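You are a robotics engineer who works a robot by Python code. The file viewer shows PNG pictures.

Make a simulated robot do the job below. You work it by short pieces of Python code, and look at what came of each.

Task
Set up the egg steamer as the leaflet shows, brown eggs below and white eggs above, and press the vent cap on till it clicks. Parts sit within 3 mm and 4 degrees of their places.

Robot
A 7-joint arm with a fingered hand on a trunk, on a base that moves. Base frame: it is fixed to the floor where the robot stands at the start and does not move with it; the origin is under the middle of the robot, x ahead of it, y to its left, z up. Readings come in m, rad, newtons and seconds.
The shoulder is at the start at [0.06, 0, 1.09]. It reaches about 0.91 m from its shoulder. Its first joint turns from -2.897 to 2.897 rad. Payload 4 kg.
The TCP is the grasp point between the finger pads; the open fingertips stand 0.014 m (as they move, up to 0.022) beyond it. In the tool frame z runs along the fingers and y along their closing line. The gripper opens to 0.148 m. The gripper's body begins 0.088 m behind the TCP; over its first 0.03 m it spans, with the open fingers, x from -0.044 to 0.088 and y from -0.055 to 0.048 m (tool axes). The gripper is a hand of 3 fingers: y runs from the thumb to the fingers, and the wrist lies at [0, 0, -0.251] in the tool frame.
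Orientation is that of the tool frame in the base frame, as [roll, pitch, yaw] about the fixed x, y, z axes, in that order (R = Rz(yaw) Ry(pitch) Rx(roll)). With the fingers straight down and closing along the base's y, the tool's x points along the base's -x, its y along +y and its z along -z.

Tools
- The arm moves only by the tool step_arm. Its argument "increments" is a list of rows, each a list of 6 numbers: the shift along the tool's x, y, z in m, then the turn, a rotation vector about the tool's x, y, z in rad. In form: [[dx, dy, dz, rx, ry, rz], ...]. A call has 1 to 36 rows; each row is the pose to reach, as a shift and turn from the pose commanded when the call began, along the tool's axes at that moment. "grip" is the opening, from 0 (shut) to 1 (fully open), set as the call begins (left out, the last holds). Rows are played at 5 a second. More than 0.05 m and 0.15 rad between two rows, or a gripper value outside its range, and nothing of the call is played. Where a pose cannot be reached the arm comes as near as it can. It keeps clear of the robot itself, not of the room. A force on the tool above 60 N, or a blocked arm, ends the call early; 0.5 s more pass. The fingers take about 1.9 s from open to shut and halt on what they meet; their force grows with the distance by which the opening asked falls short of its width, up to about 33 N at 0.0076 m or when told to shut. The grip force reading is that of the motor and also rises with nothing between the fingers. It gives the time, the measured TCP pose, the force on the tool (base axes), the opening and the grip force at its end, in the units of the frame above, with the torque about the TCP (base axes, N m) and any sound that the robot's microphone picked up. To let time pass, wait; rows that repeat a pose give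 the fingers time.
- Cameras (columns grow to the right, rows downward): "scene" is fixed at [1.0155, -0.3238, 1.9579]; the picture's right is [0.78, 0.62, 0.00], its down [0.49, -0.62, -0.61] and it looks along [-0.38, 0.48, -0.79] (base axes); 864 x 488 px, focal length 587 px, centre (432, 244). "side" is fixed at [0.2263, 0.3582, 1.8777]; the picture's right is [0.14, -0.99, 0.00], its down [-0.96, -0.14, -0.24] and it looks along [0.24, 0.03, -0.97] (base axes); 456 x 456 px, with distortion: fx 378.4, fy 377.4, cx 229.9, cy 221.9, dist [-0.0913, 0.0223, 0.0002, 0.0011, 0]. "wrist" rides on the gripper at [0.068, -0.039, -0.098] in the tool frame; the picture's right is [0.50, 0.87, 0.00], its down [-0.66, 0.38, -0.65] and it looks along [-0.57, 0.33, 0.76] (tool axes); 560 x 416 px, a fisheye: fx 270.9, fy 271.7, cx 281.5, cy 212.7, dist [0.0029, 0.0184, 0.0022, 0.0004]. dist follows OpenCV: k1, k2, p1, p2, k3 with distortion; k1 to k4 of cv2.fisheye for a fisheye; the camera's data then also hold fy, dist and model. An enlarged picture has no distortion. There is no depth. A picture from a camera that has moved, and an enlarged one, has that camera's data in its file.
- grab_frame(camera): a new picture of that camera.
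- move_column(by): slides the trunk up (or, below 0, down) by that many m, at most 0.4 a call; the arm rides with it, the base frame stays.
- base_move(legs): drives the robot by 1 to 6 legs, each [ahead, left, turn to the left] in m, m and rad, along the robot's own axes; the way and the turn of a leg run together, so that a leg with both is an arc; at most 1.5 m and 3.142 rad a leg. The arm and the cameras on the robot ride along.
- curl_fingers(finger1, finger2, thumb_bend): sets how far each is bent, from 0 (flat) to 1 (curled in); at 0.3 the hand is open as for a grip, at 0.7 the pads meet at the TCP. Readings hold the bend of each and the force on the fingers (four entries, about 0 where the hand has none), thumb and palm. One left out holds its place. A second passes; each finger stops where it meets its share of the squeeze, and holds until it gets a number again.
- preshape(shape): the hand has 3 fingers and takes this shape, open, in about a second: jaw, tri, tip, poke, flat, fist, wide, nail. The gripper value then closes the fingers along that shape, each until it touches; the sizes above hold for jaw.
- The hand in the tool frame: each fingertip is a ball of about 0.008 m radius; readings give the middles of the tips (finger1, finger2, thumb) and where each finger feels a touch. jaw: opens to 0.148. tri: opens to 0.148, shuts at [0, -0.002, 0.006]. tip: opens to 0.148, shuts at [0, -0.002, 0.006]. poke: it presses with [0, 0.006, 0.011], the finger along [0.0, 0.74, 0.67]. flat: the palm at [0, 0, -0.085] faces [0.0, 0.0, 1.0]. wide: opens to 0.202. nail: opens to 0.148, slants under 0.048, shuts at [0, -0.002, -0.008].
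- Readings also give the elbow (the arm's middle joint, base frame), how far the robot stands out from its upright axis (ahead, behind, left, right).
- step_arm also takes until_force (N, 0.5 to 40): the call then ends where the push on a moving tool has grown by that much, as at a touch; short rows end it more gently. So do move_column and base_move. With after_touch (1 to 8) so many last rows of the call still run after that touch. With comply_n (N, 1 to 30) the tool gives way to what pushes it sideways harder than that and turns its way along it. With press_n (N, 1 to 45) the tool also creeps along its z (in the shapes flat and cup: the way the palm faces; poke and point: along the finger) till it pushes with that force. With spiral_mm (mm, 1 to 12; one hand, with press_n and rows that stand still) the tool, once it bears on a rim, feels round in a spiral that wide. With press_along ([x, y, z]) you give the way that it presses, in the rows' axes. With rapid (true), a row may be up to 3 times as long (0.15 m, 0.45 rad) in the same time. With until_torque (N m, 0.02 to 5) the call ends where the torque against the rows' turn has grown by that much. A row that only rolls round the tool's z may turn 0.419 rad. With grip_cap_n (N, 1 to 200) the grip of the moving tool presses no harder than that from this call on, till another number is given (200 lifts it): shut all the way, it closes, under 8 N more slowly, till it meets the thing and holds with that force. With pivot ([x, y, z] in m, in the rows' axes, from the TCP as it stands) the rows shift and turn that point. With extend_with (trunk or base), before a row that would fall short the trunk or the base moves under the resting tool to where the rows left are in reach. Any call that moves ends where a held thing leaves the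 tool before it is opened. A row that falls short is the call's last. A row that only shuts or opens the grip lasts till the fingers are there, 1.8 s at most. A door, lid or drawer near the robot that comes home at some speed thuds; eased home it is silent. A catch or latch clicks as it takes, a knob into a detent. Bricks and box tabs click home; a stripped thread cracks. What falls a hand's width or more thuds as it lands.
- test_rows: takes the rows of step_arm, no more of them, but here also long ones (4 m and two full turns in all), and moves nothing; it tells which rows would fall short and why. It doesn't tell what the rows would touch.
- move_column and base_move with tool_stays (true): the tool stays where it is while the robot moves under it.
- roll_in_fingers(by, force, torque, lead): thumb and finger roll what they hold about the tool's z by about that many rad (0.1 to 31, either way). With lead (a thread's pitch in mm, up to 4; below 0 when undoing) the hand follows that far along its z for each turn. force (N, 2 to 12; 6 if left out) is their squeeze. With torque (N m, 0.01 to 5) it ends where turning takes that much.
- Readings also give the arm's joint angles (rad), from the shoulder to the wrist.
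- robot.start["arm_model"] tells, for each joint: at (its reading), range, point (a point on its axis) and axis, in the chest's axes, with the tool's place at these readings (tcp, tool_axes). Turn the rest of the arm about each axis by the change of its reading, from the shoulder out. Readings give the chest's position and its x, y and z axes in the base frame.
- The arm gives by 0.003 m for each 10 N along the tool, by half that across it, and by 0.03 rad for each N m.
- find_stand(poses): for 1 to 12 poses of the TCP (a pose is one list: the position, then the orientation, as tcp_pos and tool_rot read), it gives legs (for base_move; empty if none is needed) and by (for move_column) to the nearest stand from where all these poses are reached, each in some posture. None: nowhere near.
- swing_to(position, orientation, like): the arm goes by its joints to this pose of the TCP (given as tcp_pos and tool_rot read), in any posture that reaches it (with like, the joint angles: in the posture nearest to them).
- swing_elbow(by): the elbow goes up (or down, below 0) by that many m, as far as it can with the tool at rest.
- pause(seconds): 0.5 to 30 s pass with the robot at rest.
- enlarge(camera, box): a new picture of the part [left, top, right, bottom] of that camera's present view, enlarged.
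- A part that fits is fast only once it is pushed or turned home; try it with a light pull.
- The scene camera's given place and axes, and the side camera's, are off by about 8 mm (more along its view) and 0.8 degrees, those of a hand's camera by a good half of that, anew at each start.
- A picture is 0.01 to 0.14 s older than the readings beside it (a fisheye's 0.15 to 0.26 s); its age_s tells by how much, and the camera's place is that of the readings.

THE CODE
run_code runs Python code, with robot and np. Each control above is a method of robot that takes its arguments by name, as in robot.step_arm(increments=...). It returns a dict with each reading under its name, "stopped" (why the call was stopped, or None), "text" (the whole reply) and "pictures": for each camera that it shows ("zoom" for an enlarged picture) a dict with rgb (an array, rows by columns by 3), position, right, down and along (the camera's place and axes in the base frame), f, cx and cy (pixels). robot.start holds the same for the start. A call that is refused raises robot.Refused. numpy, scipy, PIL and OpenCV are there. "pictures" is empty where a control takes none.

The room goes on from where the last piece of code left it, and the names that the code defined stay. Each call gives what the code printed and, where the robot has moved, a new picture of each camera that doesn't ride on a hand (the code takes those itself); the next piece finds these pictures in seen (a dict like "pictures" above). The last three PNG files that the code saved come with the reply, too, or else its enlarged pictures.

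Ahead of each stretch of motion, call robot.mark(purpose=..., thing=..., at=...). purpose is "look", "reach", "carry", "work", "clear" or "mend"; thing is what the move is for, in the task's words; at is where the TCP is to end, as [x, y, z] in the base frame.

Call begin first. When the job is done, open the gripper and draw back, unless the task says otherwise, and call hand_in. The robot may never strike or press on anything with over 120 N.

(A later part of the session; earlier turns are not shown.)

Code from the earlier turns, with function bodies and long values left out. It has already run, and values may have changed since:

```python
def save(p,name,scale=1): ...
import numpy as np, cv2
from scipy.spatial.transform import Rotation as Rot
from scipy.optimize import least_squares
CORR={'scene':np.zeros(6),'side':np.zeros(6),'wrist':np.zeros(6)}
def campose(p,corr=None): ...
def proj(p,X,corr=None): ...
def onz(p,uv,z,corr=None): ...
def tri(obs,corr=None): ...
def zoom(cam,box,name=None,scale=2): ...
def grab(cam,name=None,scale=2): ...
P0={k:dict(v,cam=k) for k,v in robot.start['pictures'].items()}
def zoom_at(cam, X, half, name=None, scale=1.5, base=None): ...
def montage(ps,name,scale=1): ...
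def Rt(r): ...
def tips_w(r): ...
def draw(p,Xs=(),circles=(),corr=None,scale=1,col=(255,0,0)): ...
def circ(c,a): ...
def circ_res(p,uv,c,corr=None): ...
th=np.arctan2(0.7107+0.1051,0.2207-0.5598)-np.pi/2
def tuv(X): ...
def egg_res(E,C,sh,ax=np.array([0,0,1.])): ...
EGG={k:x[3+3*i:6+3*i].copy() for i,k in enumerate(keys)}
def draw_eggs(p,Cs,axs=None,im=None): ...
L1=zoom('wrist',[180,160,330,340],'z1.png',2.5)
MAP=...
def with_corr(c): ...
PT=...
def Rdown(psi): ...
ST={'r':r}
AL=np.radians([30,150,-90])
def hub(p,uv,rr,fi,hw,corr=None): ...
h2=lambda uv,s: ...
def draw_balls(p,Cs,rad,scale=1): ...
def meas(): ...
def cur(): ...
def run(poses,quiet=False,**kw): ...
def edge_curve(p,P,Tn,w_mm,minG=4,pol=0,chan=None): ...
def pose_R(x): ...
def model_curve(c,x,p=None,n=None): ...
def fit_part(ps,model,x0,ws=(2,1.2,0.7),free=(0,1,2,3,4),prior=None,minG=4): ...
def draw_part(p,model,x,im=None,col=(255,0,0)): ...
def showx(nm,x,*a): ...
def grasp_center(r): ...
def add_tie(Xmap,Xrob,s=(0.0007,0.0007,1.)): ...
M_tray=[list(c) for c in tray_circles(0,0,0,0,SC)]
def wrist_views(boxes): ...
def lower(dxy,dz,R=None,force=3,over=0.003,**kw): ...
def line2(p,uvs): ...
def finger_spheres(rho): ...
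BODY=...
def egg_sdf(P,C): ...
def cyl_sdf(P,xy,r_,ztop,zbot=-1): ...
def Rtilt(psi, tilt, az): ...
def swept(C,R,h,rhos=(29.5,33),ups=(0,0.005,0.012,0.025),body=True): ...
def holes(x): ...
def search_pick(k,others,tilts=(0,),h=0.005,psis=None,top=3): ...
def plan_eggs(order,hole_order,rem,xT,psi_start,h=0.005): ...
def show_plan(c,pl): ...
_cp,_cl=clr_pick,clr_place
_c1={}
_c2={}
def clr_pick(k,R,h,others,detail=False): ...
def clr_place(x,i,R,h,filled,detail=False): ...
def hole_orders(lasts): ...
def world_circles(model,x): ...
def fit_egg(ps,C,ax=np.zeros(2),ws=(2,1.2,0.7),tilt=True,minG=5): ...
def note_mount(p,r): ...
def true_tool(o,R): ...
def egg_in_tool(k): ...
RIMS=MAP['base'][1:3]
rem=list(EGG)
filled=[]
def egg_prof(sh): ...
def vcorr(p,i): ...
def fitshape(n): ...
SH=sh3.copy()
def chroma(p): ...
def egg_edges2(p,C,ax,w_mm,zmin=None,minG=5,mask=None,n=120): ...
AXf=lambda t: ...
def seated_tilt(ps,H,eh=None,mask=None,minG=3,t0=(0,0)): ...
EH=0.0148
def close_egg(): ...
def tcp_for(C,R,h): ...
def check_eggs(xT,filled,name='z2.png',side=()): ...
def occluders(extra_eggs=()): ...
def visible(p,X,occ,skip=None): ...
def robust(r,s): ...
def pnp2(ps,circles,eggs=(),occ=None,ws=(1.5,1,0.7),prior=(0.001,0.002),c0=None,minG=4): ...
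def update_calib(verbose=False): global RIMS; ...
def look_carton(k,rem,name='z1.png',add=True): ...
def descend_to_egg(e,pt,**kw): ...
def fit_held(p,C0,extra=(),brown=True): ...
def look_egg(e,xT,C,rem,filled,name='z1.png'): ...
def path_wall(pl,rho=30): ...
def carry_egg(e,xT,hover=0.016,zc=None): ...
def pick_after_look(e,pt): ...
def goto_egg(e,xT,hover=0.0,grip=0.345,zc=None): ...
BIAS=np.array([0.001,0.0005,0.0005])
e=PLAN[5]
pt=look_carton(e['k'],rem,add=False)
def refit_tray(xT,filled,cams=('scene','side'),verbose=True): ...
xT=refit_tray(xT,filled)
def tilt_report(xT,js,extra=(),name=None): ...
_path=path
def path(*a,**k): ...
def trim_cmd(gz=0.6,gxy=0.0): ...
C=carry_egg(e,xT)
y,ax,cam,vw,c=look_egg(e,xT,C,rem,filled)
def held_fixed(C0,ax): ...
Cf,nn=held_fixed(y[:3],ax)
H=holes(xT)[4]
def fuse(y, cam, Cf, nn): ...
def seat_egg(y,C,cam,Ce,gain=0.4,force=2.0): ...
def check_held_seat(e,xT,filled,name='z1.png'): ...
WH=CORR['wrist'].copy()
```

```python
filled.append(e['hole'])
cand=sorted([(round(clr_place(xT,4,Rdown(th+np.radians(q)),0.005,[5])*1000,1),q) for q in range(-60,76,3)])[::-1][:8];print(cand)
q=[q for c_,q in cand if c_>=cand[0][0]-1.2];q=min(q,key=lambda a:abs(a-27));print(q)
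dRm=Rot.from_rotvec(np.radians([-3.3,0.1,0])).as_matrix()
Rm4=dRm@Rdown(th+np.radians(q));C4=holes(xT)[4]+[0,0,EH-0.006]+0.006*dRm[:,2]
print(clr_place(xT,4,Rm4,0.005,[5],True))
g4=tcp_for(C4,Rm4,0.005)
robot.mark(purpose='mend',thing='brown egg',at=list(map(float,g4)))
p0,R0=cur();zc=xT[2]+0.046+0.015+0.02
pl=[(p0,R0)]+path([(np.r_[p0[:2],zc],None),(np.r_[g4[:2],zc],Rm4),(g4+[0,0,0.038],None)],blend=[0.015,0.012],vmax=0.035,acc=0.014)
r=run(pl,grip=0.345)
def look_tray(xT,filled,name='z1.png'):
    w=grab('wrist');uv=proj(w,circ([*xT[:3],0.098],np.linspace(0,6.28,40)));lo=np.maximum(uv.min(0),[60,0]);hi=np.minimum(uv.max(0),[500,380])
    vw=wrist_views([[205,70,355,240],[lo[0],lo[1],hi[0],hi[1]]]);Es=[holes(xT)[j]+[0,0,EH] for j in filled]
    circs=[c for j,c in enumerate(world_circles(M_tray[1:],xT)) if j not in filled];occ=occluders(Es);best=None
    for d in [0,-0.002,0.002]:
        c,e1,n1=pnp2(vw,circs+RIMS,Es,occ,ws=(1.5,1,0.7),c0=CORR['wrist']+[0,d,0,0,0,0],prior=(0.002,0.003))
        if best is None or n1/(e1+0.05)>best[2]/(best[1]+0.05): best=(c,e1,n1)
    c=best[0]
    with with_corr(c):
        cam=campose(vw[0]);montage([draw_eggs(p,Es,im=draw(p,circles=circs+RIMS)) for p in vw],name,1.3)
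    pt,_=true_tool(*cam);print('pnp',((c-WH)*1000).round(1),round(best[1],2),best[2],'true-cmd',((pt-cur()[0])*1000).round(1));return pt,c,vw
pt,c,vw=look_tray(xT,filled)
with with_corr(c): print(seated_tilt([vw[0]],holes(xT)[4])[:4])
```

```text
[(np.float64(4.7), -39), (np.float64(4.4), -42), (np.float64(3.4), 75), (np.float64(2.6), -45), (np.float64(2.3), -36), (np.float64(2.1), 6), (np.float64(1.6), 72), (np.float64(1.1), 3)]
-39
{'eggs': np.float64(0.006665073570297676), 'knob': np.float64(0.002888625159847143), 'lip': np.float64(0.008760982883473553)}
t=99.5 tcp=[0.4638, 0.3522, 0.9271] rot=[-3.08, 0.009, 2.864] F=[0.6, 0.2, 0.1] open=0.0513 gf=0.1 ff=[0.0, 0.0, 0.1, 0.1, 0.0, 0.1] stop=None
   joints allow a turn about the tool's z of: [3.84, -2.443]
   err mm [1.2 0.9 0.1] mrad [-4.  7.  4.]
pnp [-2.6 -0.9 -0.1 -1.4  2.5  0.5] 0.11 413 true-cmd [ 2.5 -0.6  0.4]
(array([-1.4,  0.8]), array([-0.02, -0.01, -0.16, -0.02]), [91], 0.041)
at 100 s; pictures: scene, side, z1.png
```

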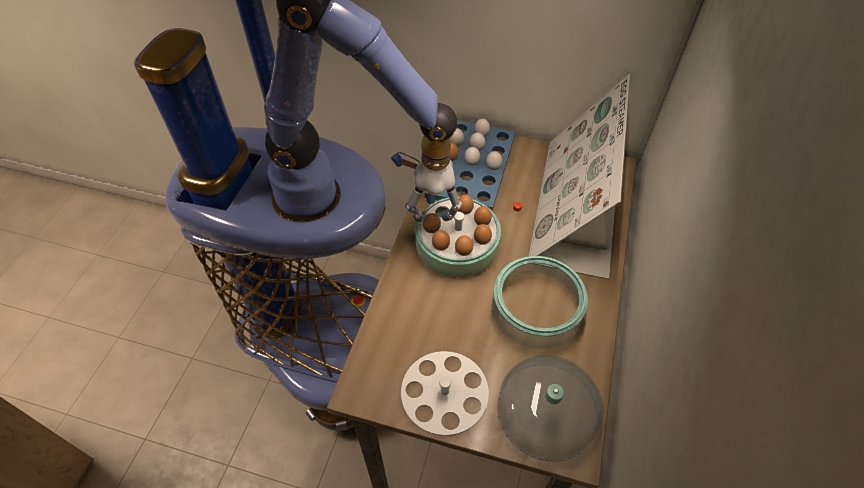

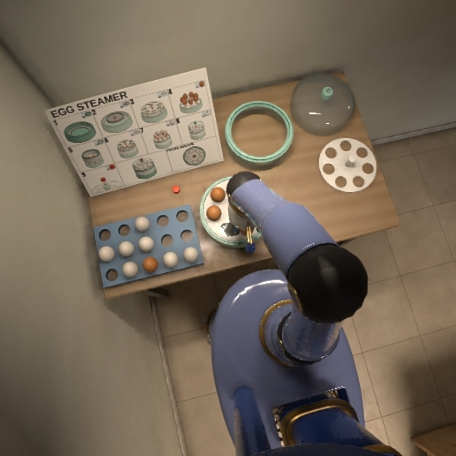

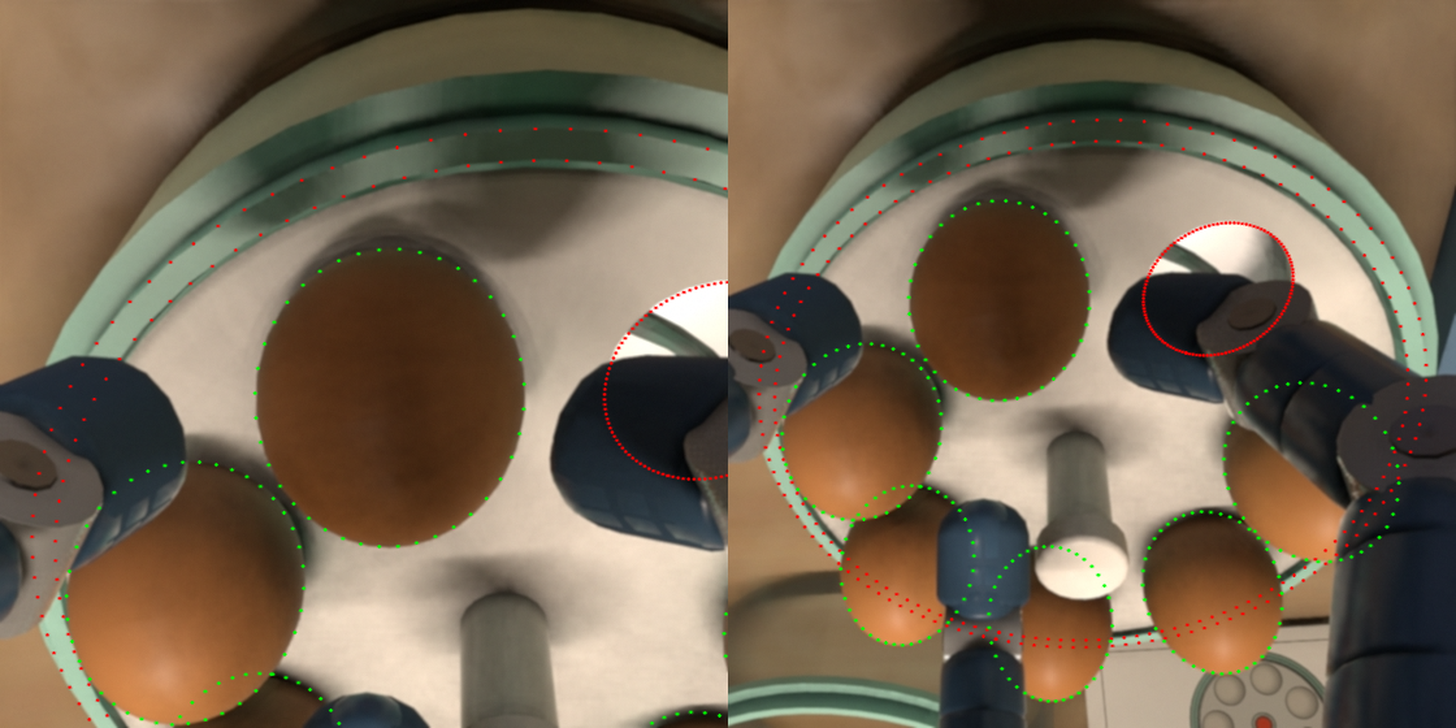

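```python
H=holes(xT)[4];Es=[holes(xT)[j]+[0,0,EH] for j in filled];occ=occluders(Es)
circs=[c_ for j,c_ in enumerate(world_circles(M_tray[1:],xT)) if j not in filled]
c,e1,n1=pnp2(vw,circs+RIMS,[holes(xT)[j]+[0,0,EH] for j in filled if j!=4],occ,ws=(1,0.7),c0=c,prior=(0.003,0.004));print((c-WH)*1000,e1,n1)
ps=zoom_at('scene',H+[0,0,0.02],0.04)
with with_corr(c):
    print('wrist',seated_tilt([vw[0]],H)[:4]);print('wrist free',np.degrees(fit_held(vw[0],H+[0,0,EH])[0][3:]));print('scene',seated_tilt([ps],H)[:4]);o=seated_tilt([vw[0],ps],H);print('both',o[:4])
    montage([draw_eggs(vw[0],[o[4]],[o[5]]),draw_eggs(ps,[o[4]],[o[5]])[:,150:714]],'z1.png',1.5)
    pt,_=true_tool(*campose(vw[0]));print((pt-cur()[0])*1000)
```

```text
[-1.7858207  -0.84473785 -0.28451678 -0.9158006  -0.67805981  2.03605965] 0.10143784861699531 326
wrist (array([-1.7,  0.7]), array([-0.04,  0.25, -0.3 ,  0.03]), [89], 0.047)
wrist free [-1.59517344  1.20014422]
scene (array([-2.9, -0. ]), array([0.22, 0.03, 0.06, 0.07]), [75], 0.032)
both (array([-2.3,  0.2]), array([ 0.06,  0.22, -0.23,  0.  ,  0.12]), [90, 75], 0.062)
[2.6192337  1.74652632 0.6411646 ]
at 100 s; pictures: z1.png
```

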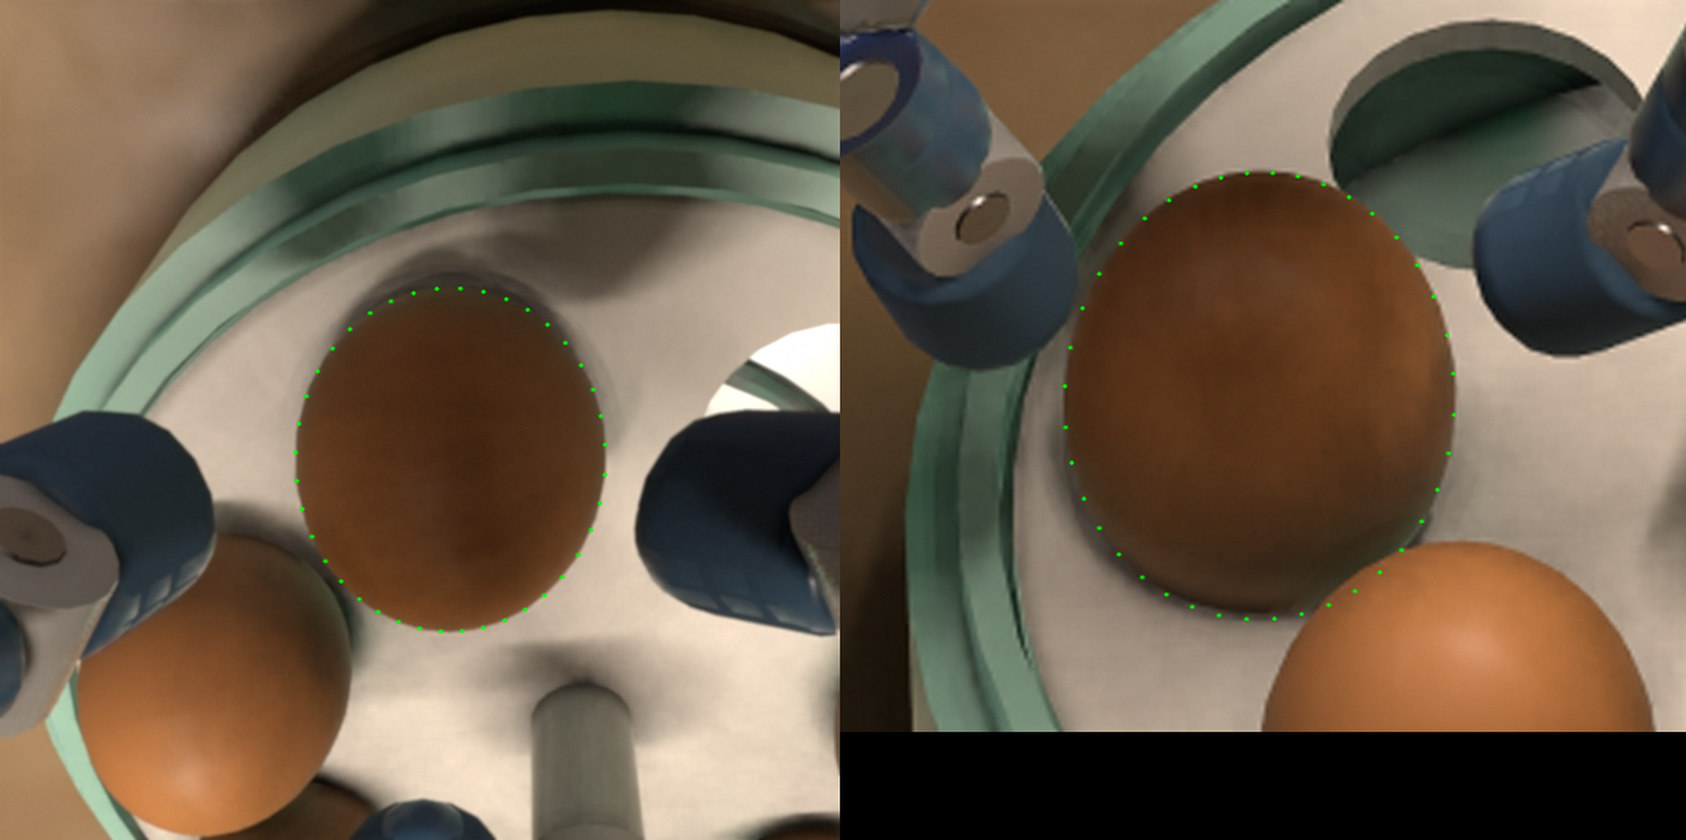

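```python
def swept(C,R,h,rhos=(29.5,32.3),ups=(0,0.005,0.012,0.025),body=True):
    S=np.vstack([finger_spheres(x) for x in rhos]+([BODY] if body else []));P=S[:,:3]@R.T+C+R@np.array([0,0,-h-0.0055])
    return np.vstack([P+[0,0,u] for u in ups]),np.tile(S[:,3],len(ups))
_c1.clear();_c2.clear()
res_=[]
for h in (0.005,0.007):
  for ps in (26,28,30,32,34):
    for tl,az in [(0,0),(3,180),(6,180),(3,120),(3,240),(6,150),(6,210)]:
        Rp=Rtilt(th+np.radians(ps),np.radians(tl),th+np.radians(az));a=_cp((0,2),Rp,h,rem)
        b=max((_cl(xT,3,Rot.from_rotvec([0,0,np.radians(q-ps)]).as_matrix()@Rp,h,filled),q) for q in (28,30,32,34,68,70,72,74))
        res_.append((round(min(a,b[0])*1000,1),round(a*1000,1),round(b[0]*1000,1),h,ps,tl,az,b[1]))
res_.sort(reverse=True)
for t_ in res_[:8]: print(t_)
print([t_ for t_ in res_ if t_[5]==0][:3])
```

```text
(np.float64(2.6), np.float64(2.6), np.float64(3.9), 0.007, 28, 3, 120, 34)
(np.float64(2.4), np.float64(2.4), np.float64(3.8), 0.007, 30, 3, 240, 32)
(np.float64(2.3), np.float64(2.3), np.float64(5.8), 0.007, 26, 6, 150, 34)
(np.float64(2.3), np.float64(2.3), np.float64(3.3), 0.007, 30, 0, 0, 72)
(np.float64(2.3), np.float64(2.3), np.float64(3.3), 0.007, 28, 0, 0, 72)
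(np.float64(2.2), np.float64(2.2), np.float64(5.8), 0.007, 28, 6, 150, 34)
(np.float64(2.2), np.float64(2.2), np.float64(5.5), 0.007, 32, 6, 210, 32)
(np.float64(2.2), np.float64(2.2), np.float64(4.5), 0.007, 30, 3, 180, 32)
[(np.float64(2.3), np.float64(2.3), np.float64(3.3), 0.007, 30, 0, 0, 72), (np.float64(2.3), np.float64(2.3), np.float64(3.3), 0.007, 28, 0, 0, 72), (np.float64(1.7), np.float64(1.7), np.float64(2.6), 0.005, 30, 0, 0, 72)]
at 100 s; pictures: none, as the robot has not moved
```

```python
Rp=Rtilt(th+np.radians(28),np.radians(3),th+np.radians(120))
e=dict(k=(0,2),hole=3,pick=(28,0,Rp,0.007),place=(34,0,Rot.from_rotvec([0,0,np.radians(6)]).as_matrix()@Rp,0.007))
gp=tcp_for(EGG[0,2],Rp,0.007)+BIAS
robot.mark(purpose='reach',thing='brown egg',at=list(map(float,gp)))
p0,R0=cur();zc=0.95
pl=path([(np.r_[p0[:2],zc],None),(np.r_[gp[:2],zc],Rp),(gp+[0,0,0.036],None)],blend=[0.015,0.04],vmax=0.042,acc=0.016)
r=run(pl,grip=0.33);print(r['fingertips'])
pt=look_carton(e['k'],rem,add=False)
check_eggs(xT,filled);
```

```text
t=102.7 tcp=[0.3269, 0.6003, 0.8866] rot=[-3.09, -0.01, -2.254] F=[-1.0, 1.1, -0.3] open=0.049 gf=0.1 ff=[0.0, 0.0, 0.0, 0.0, 0.0, 0.1] stop=None
   joints allow a turn about the tool's z of: [5.061, -2.793]
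   err mm [-0.  -0.2  0.3] mrad [-9.  8.  0.]
[[0.0285, 0.0158, 0.0062], [-0.028, 0.0162, 0.0064], [0.0004, -0.0328, 0.0059]]
pnp [ 0.9  2.  -2.  -1.6  2.3  0.3] 0.11 362 true-cmd [1.6 0.1 2.2] meas-cmd [-0.  -0.2  0.3]
hole 0 tilt [-0.3 -0.6] [ 0.05  0.   -0.19  0.13] [73] 0.042
hole 1 tilt [-1.1 -0.9] [ 0.03  0.01 -0.08  0.13] [70] 0.05
hole 6 tilt [0.7 0.4] [ 0.03  0.01 -0.06  0.09] [75] 0.04
hole 5 tilt [-0.4  0.6] [ 0.07  0.02 -0.07  0.07] [75] 0.04
hole 4 tilt [-3.1 -0.1] [ 0.2   0.01 -0.05  0.12] [76] 0.034
hole 2 tilt [-0.6 -0.8] [-0.02 -0.04 -0.35  0.07] [74] 0.027
at 103 s; pictures: scene, side, z1.png, z2.png
```

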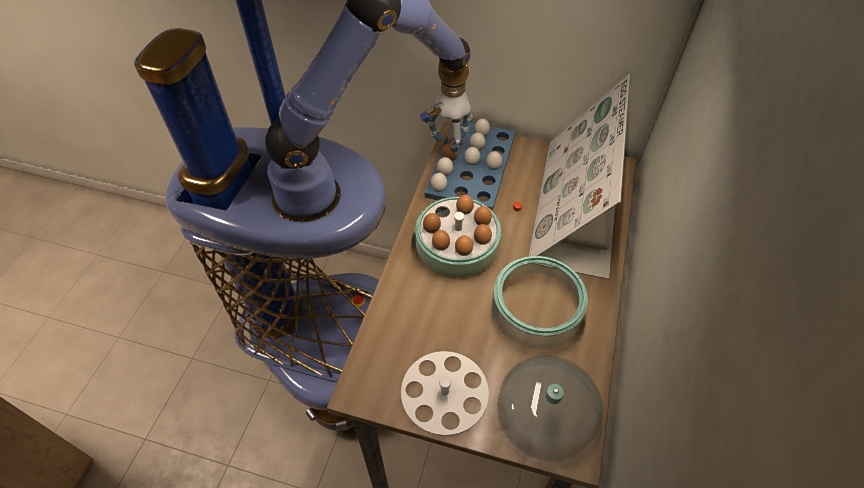

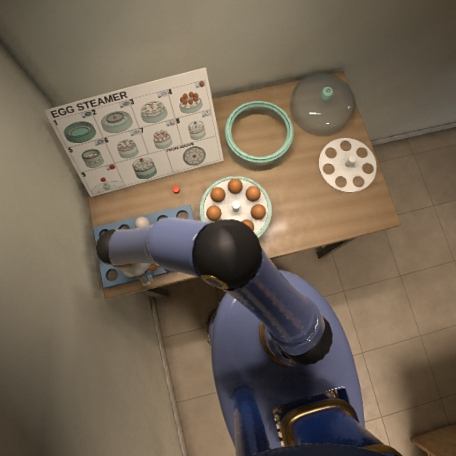

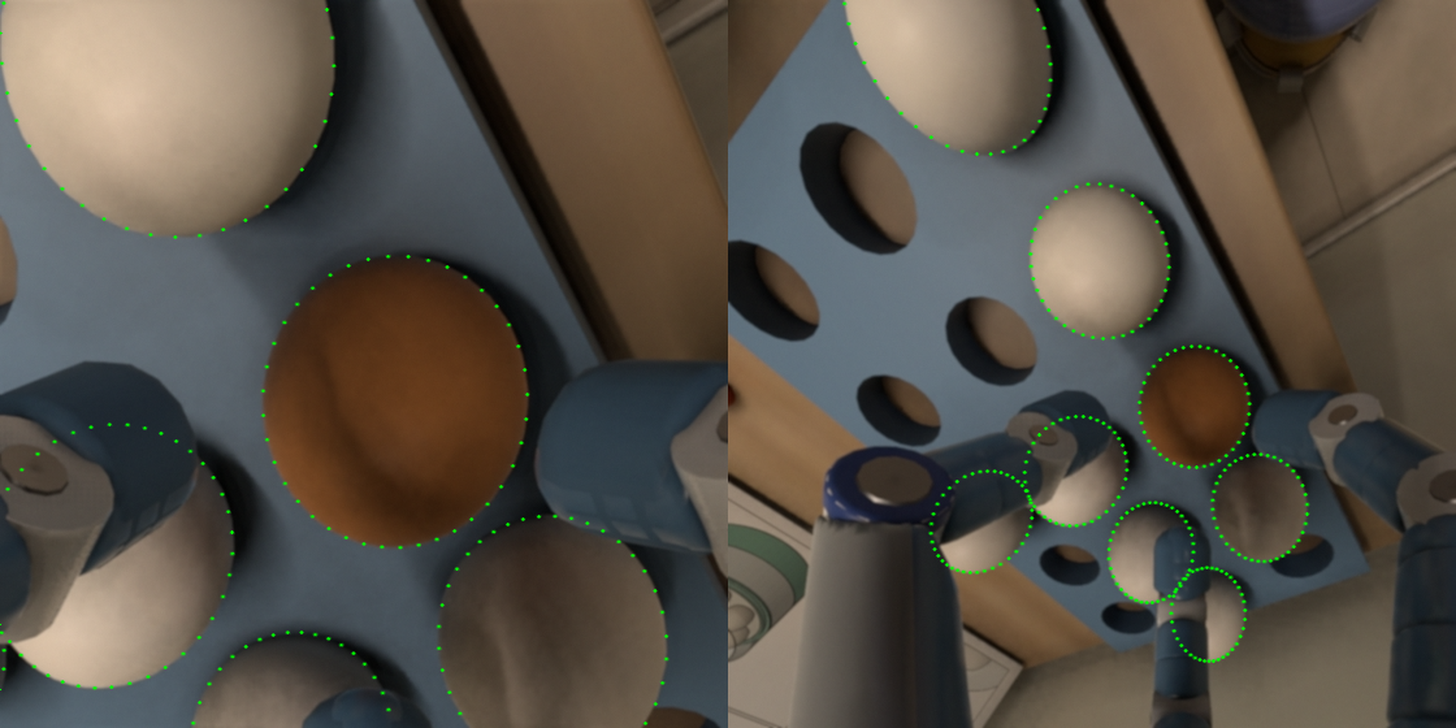

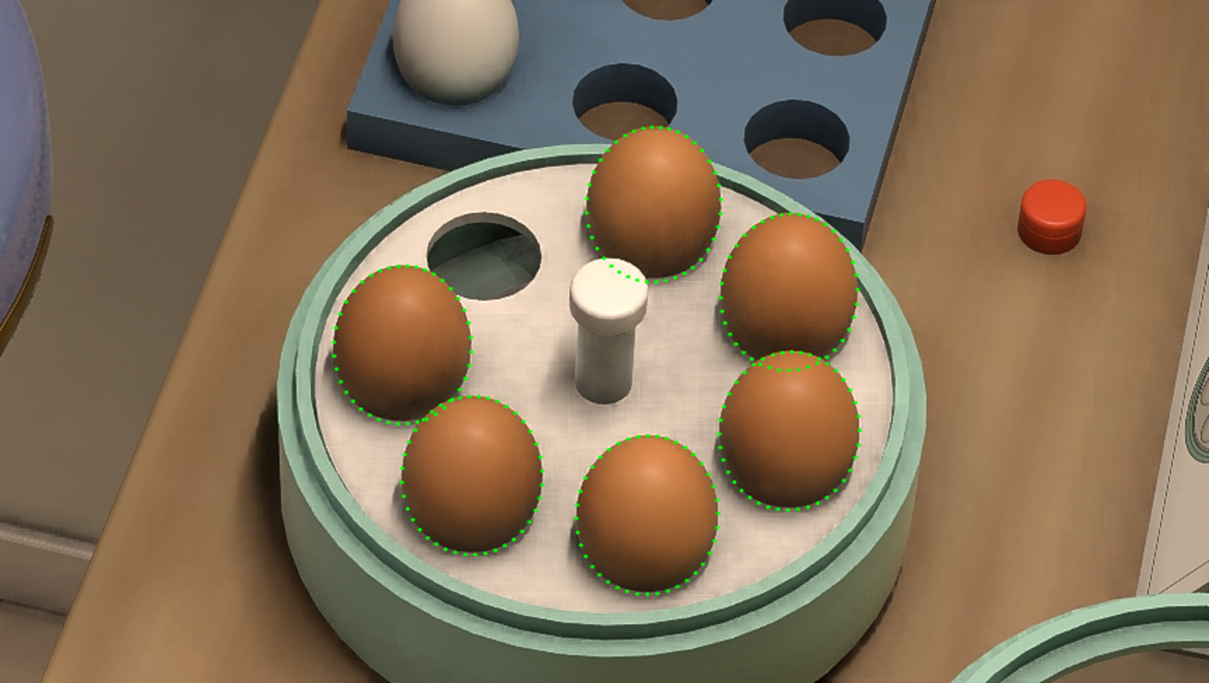

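```python
pick_after_look(e,pt)
C=carry_egg(e,xT,hover=0.02);rem.remove(e['k'])
y,ax,cam,vw,c=look_egg(e,xT,C,rem,filled)
Cf,nn=held_fixed(y[:3],ax);print('fixed cams',((Cf-C)*1000).round(1),nn,((fuse(y,cam,Cf,nn)-C)*1000).round(1))
for q in [(0,1),(0,3),(1,2)]:
    print(q,*seated_tilt([zoom_at('scene',EGG[q],0.04)],EGG[q]-[0,0,0.0164],0.0164)[:4])
```

```text
down: F [-0.3, 1.1, 0.2] ff [0.0, 0.1, 0.0, 0.1, 0.0, 0.0] None
closed 0.0371 [4.3, 4.7, 0.1, 0.1, 4.4, 0.0] [-1.2  0.5  5.8] None
carried 14 rows; err [ 1.1  0.3 -0.5] 0.0381 [4.0, 4.3, 0.0, 0.0, 4.8, 0.0] None
pnp [-0.8  1.7 -1.8 -1.7  1.4 -0.4] 0.11 419 true-cmd [1.3 0.5 2.6]
egg off [ 2.2  0.7 22.2] tilt [-0.4  0.6] 0.045 76 in tool [-0.1  0.1 12.9] [-0.7 -0.3  0. ]
fixed cams [ 1.6  0.2 22.3] [21, 0] [ 2.2  0.7 19.2]
(0, 1) [-2.4 -0.8] [ 0.03  0.01 -0.96  0.01] [52] 0.033
(0, 3) [-1.4  2.9] [-0.   -0.    0.02  0.01] [13] 0.118
(1, 2) [-1.1 -0.1] [ 0.02  0.   -0.57  0.05] [74] 0.045
at 109 s; pictures: scene, side, z1.png
```

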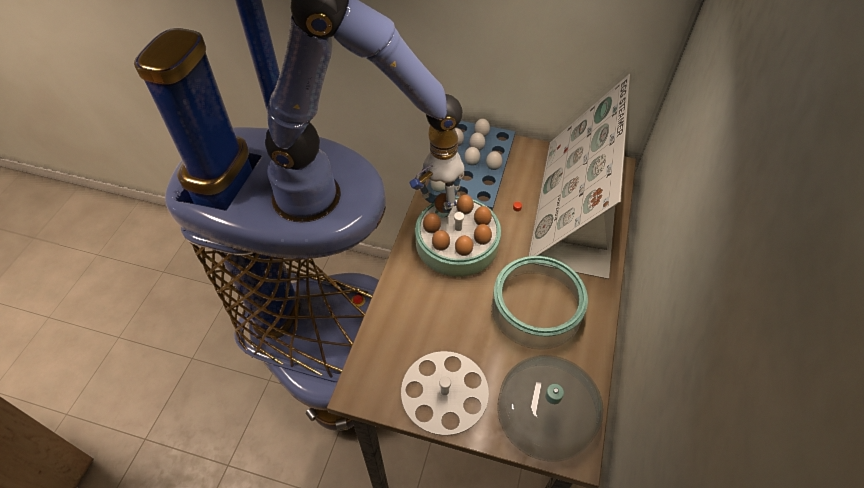

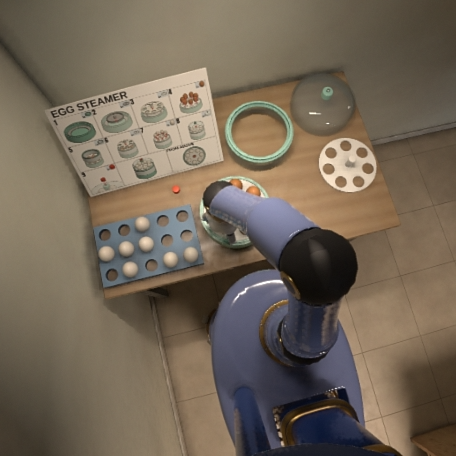

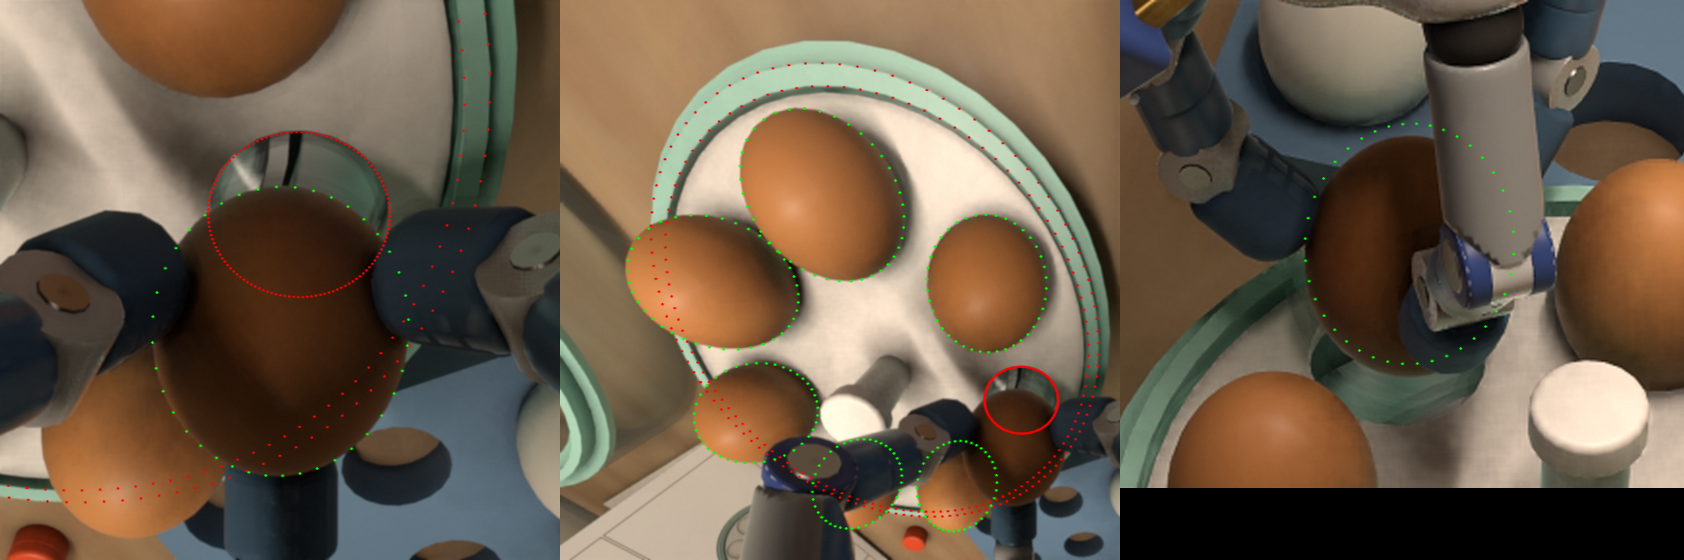

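```python
def egg_now(y,ax,cam,C):
    pt,_=true_tool(*cam);a=np.r_[y[:2],meas()[0][2]+(y[:3]-pt)[2]]
    Cf,nn=held_fixed(a,ax);Ce=fuse(y,cam,Cf,nn);print('wrist',((a-C)*1000).round(1),'fixed',((Cf-C)*1000).round(1),nn,'fused',((Ce-C)*1000).round(1));return Ce
Ce=egg_now(y,ax,cam,C)
dz=seat_egg(y,C,cam,Ce,gain=0.8)
o=check_held_seat(e,xT,filled)
```

```text
wrist [ 2.2  0.7 19.2] fixed [ 2.7  0.  19.4] [65, 0] fused [ 2.3  0.6 18.7]
egg off [ 2.3  0.6 18.7]
seated dz mm 1.2 F [0.5, -1.2, 0.8] ff [4.8, 4.1, 0.0, 0.0, 5.7, 0.0] stopped in row 8: the force on the tool  []
pnp [ 1.  -0.6 -0.3 -3.1 -0.  -3.3] 0.1 372 | held tilt wrist [-0.6 -0.3] [ 0.01 -0.03 -0.53  0.12] | with scene [-0.1 -2.1] [ 0.39  0.01 -0.16 -0.02  0.22] [61, 36] 0.065
at 111 s; pictures: scene, side, z1.png
```

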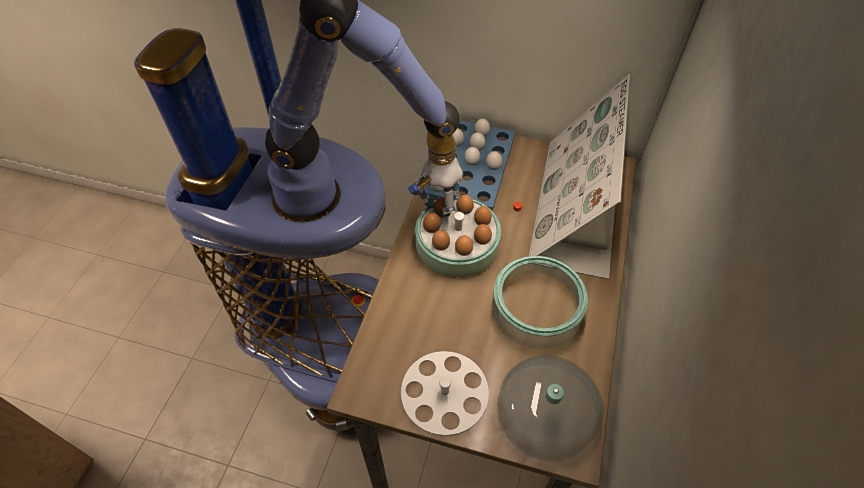

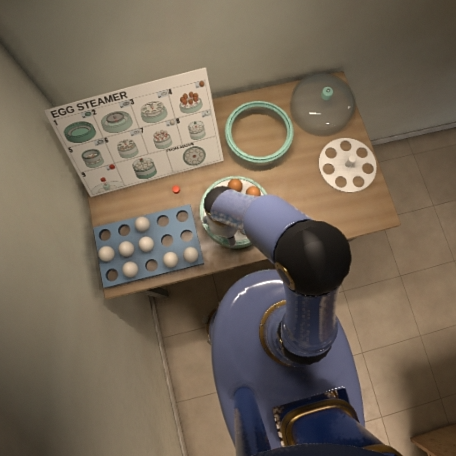

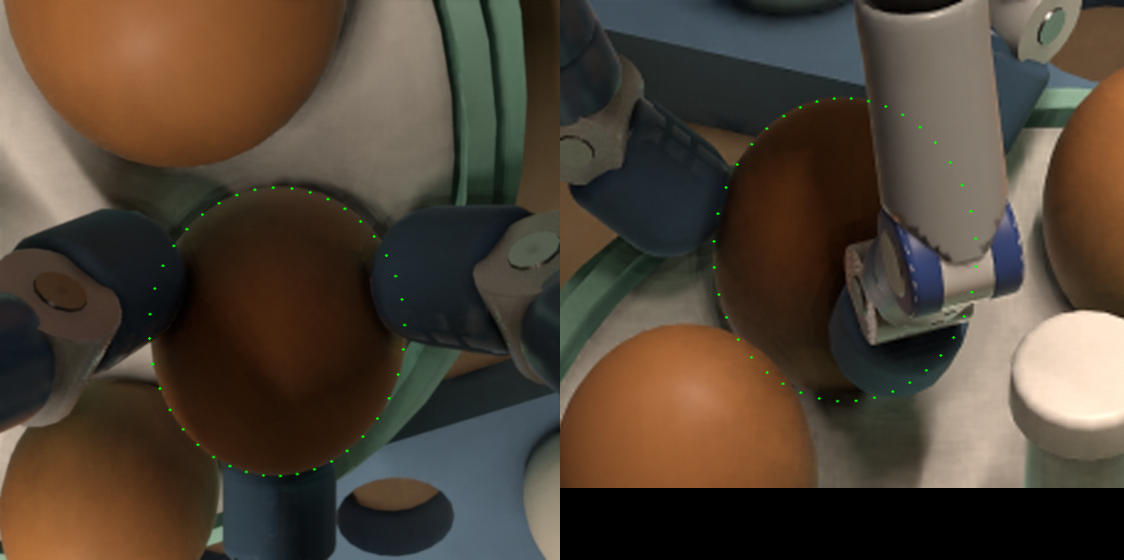

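```python
filled.append(e['hole'])
LF=[]
lz=zoom('scene',[515,180,635,290],'z1.png',1.6)
print(MAP['ring'],PT['table'])
for nm,a,b in [('top',(621,202),(206,69)),('bot',(530,253),(223,162))]:
    X,e_=tri([(P0['scene'],a),(P0['side'],b)]);print(nm,tuv(X),np.round(e_,4))
print('L1',[tuv(onz(L1,h2((548,62),2.5),z,{'wrist':vcorr(L1,1)})) for z in (0.803,0.808)])
X,e_=tri([(dict(L1),h2((78,1325),2.5)),(P0['side'],(206,69)),(P0['scene'],(621,202))],dict(CORR,wrist=vcorr(L1,1)));print(tuv(X),e_)
```

```text
[array([0.76417669, 0.3561939 , 0.86440849, 0.08368143]), array([0.7642047 , 0.35620548, 0.87252236, 0.09536819]), array([0.76417008, 0.35620467, 0.87242106, 0.0908703 ]), array([0.76414223, 0.35622168, 0.86436873, 0.10125865])] [0.54949775 0.35367987 0.80170727]
top [[0.4748 0.4748 1.0609]] [0.0027 0.0027]
bot [[0.3179 0.4753 0.8246]] [0.007 0.007]
L1 [array([[0.3248, 0.4696, 0.803 ]]), array([[0.3216, 0.469 , 0.808 ]])]
[[0.4744 0.4742 1.0633]] [np.float64(0.0015801410338790937), np.float64(0.003466651646422482), np.float64(0.002322756196217528)]
at 111 s; pictures: z1.png
```

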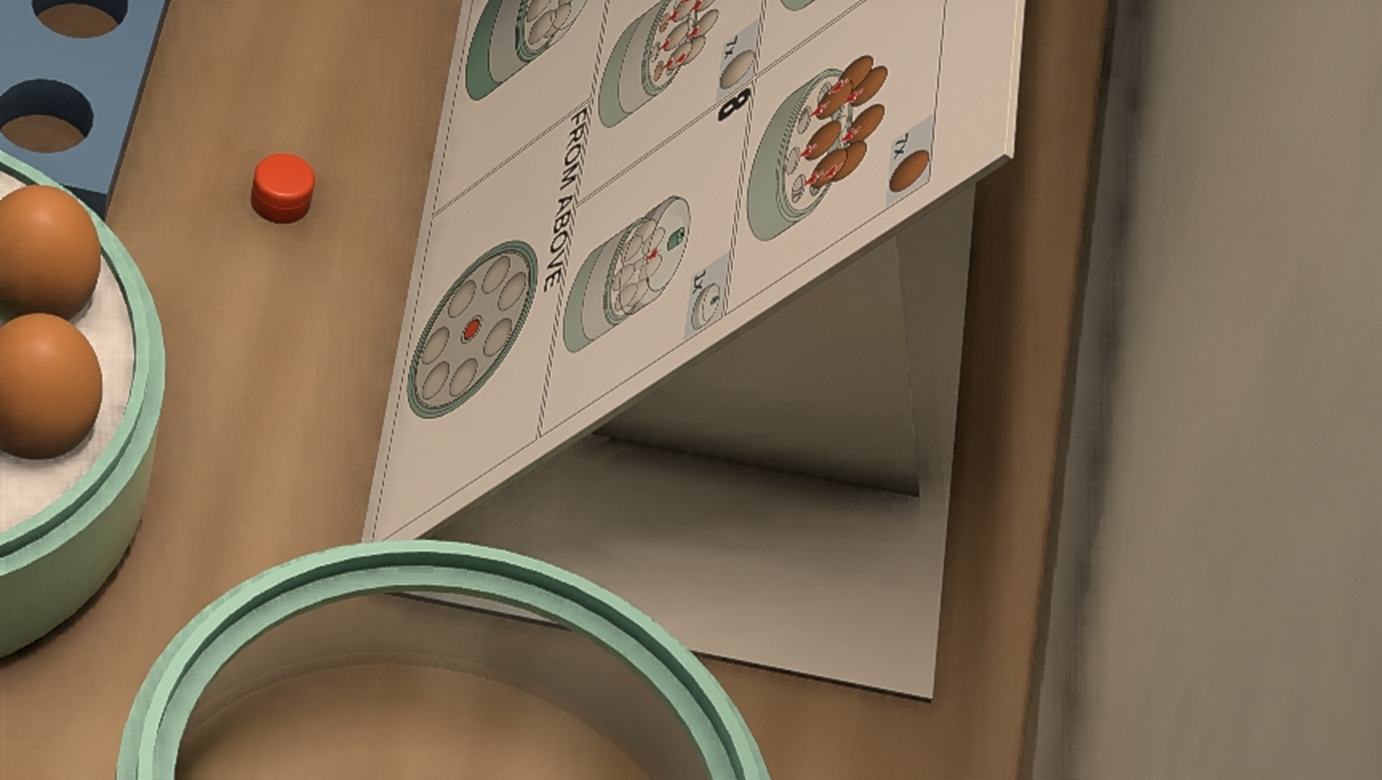

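```python
def leaflet_clear(P,rr=0):
    q=tuv(P);n=np.array([1,-0.597])/np.hypot(1,0.597)
    front=-( (q[:,0]-0.318)*n[0]+(q[:,2]-0.805)*n[1])   # >0 in front of the sheet
    side=0.468-q[:,1];top=q[:,2]-1.066
    d=np.sqrt(np.maximum(front,0)**2+np.maximum(side,0)**2+np.maximum(top,0)**2)
    return (d-rr).min()
RG=MAP['ring'][0];psiR=th+np.radians(17.7)
gR=np.r_[RG[:2],RG[2]-0.002]
p0,R0=cur()
robot.mark(purpose='clear',thing='brown egg',at=[float(p0[0]),float(p0[1]),0.94])
pl=[(p0,R0)]+_path([(np.r_[p0[:2],0.942],None)],vend=0.008)
r=run(pl,grip=0.33)
robot.mark(purpose='reach',thing='ring',at=list(map(float,gR)))
p0,R0=cur()
pl=path([(np.r_[p0[:2]*0.8+0.2*gR[:2],0.955],None),(np.r_[gR[:2],0.95],Rdown(psiR)),(gR+[0,0,0.035],None)],blend=[0.03,0.04])
S=np.vstack([finger_spheres(33),BODY,[[0.078*np.cos(a),0.078*np.sin(a),z,0.012] for a in AL for z in (0.006,-0.02,-0.05)]])
print(min(leaflet_clear(S[:,:3]@R.T+p,S[:,3]) for p,R in pl))
r=run(pl,grip=0.84);print(r['fingertips'],r['joint angles'])
w=grab('wrist','z1.png')
xT=refit_tray(xT,[],cams=('scene',)) if False else xT
check_eggs(xT,filled);
```

```text
t=112.8 tcp=[0.4515, 0.4045, 0.9416] rot=[-3.093, 0.003, -2.146] F=[-0.4, 1.1, -0.3] open=0.0494 gf=0.1 ff=[0.0, 0.1, 0.0, 0.0, 0.0, 0.0] stop=None
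   joints allow a turn about the tool's z of: [4.887, -1.396]
   err mm [ 0.4 -0.3 -0.4] mrad [-3. 11.  4.]
0.029746558782856095
t=115.6 tcp=[0.7657, 0.358, 0.8949] rot=[3.141, -0.005, -2.427] F=[0.3, -0.2, -0.1] open=0.1236 gf=0.2 ff=[0.0, 0.0, 0.1, 0.1, 0.0, 0.0] stop=None
   joints allow a turn about the tool's z of: [5.585, -1.396]
   err mm [ 1.5  1.8 -2.5] mrad [-3.  4.  7.]
[[0.0613, 0.0348, 0.0063], [-0.0608, 0.0353, 0.006], [-0.0004, -0.0709, 0.006]] [0.227, 0.892, 0.176, 1.206, -0.159, 1.061, -1.923]
hole 0 tilt [-0.6 -0.7] [ 0.04  0.   -0.26  0.13] [73] 0.034
hole 1 tilt [-1.  -1.1] [ 0.08  0.02 -0.04  0.13] [70] 0.042
hole 6 tilt [0.8 0.4] [ 0.02  0.01 -0.02  0.1 ] [77] 0.042
hole 5 tilt [-0.4  0.5] [ 0.07  0.03 -0.    0.07] [76] 0.029
hole 4 tilt [-3.  -0.2] [0.25 0.03 0.1  0.1 ] [74] 0.031
hole 2 tilt [-0.4 -0.6] [ 0.01 -0.01 -0.3   0.11] [73] 0.041
hole 3 tilt [-0.7 -1. ] [ 0.1   0.02 -0.08  0.06] [74] 0.049
at 116 s; pictures: scene, side, z1.png, z2.png
```

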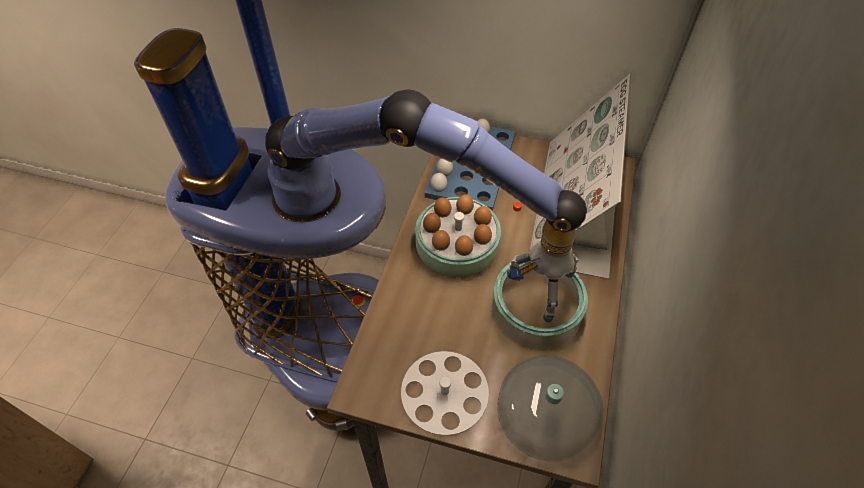

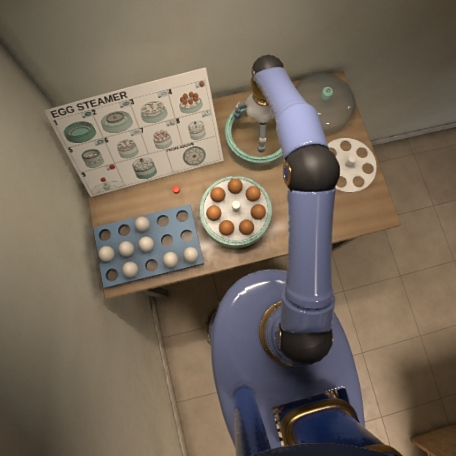

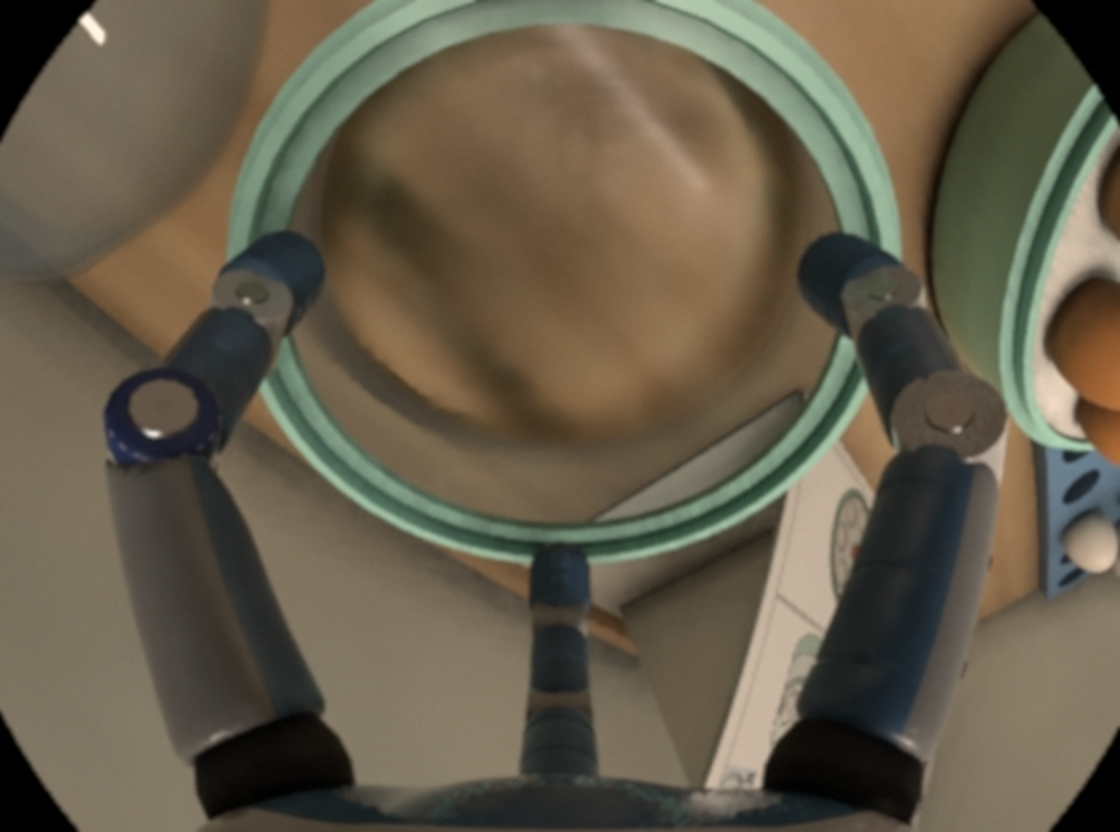

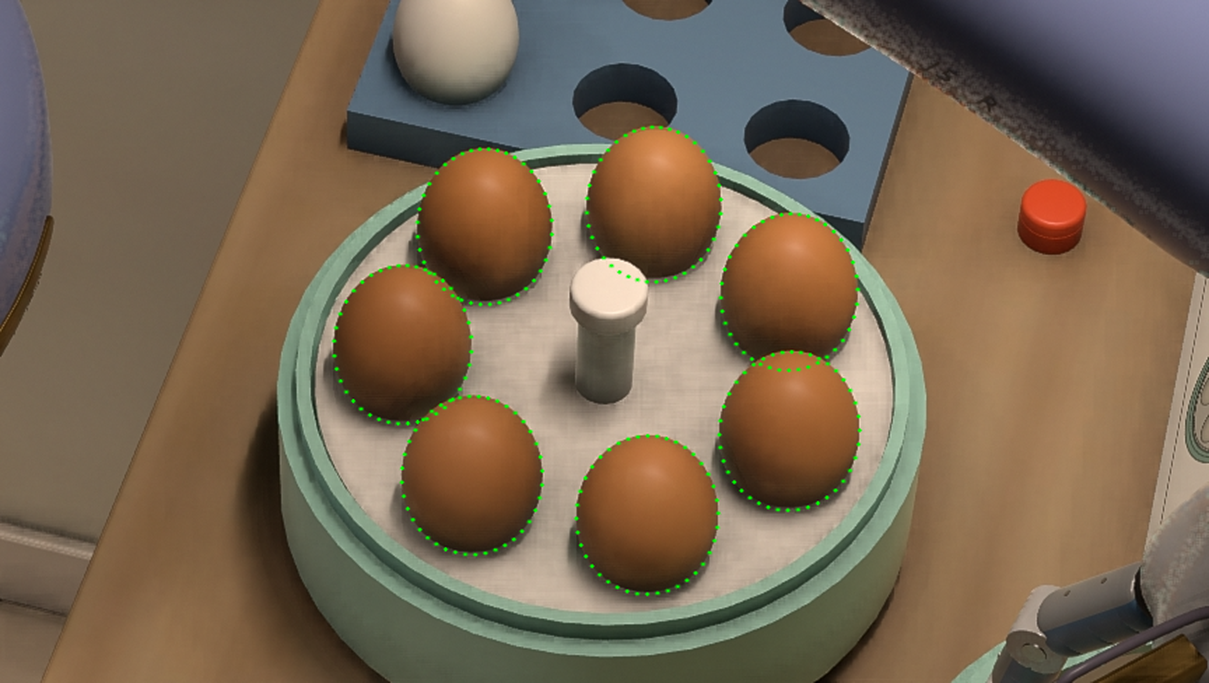

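```python
r=ST['r']
for nm,uv,fi,hw in [('thumb PIP',(163,407),2,.0115),('thumb DIP',(251,292),2,.0085),('f1 PIP',(950,412),0,.0095),('f1 DIP',(883,290),0,.0085)]:
    print(nm,hub(w,h2(uv,2),r,fi,hw))
vr=wrist_views([[105,0,455,290],[440,0,560,230]])
def occl_wide():
    p,R=meas();t=np.array(ST['r']['fingertips']);S=[]
    for i,al in enumerate(AL):
        rho=np.hypot(*t[i,:2]);J=np.array([(rho,0.006),(0.076,-0.016),(0.072,-0.05),(0.04,-0.095)])
        for j in range(3):
            for s_ in np.linspace(0,1,6): q=J[j]*(1-s_)+J[j+1]*s_;S.append([q[0]*np.cos(al),q[0]*np.sin(al),q[1],0.013])
    S=np.vstack([S,BODY[:4],BODY[5:]]);return S[:,:3]@R.T+p,S[:,3]
best=None
for d in [0,-0.002,0.002]:
    c,e1,n1=pnp2(vr,MAP['ring']+MAP['base'][1:3]+MAP['base'][4:],[],occl_wide(),ws=(1.5,1,0.7),c0=CORR['wrist']+[0,d,0,0,0,0],prior=(0.002,0.003));print((c-WH)*1000,e1,n1)
    if best is None or n1/(e1+0.05)>best[2]/(best[1]+0.05): best=(c,e1,n1)
c=best[0]
with with_corr(c):
    pt,Rtt=true_tool(*campose(vr[0]));save(draw(vr[0],circles=MAP['ring']),'z1.png',1.8)
print('true-cmd',(pt-cur()[0])*1000,'meas-cmd',(meas()[0]-cur()[0])*1000)
pz=zoom_at('scene',meas()[0]+[0,0,0.01],0.11);save(draw_balls(pz,tips_w(r),0.008,2),'z2.png')
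```

```text
thumb PIP [ 70.8 -51.7]
thumb DIP [ 73.6 -15.6]
f1 PIP [ 69.4 -49.3]
f1 DIP [ 75.1 -15. ]
[ 0.6436161  -0.09573477  0.97452846 -1.83290172 -0.38406616 -1.27096479] 0.09436207236752077 685
[ 0.63913354 -0.1141618   0.9708923  -1.91946487 -0.37808071 -1.20612775] 0.09302614438890777 684
[ 0.60600255 -0.39998414  0.963903   -3.44936971 -0.75837292  0.84332911] 0.08130357914268894 656
true-cmd [ 2.09594503  0.44205141 -2.3708914 ] meas-cmd [ 1.52330638  1.80609765 -2.50849198]
at 116 s; pictures: z1.png, z2.png
```

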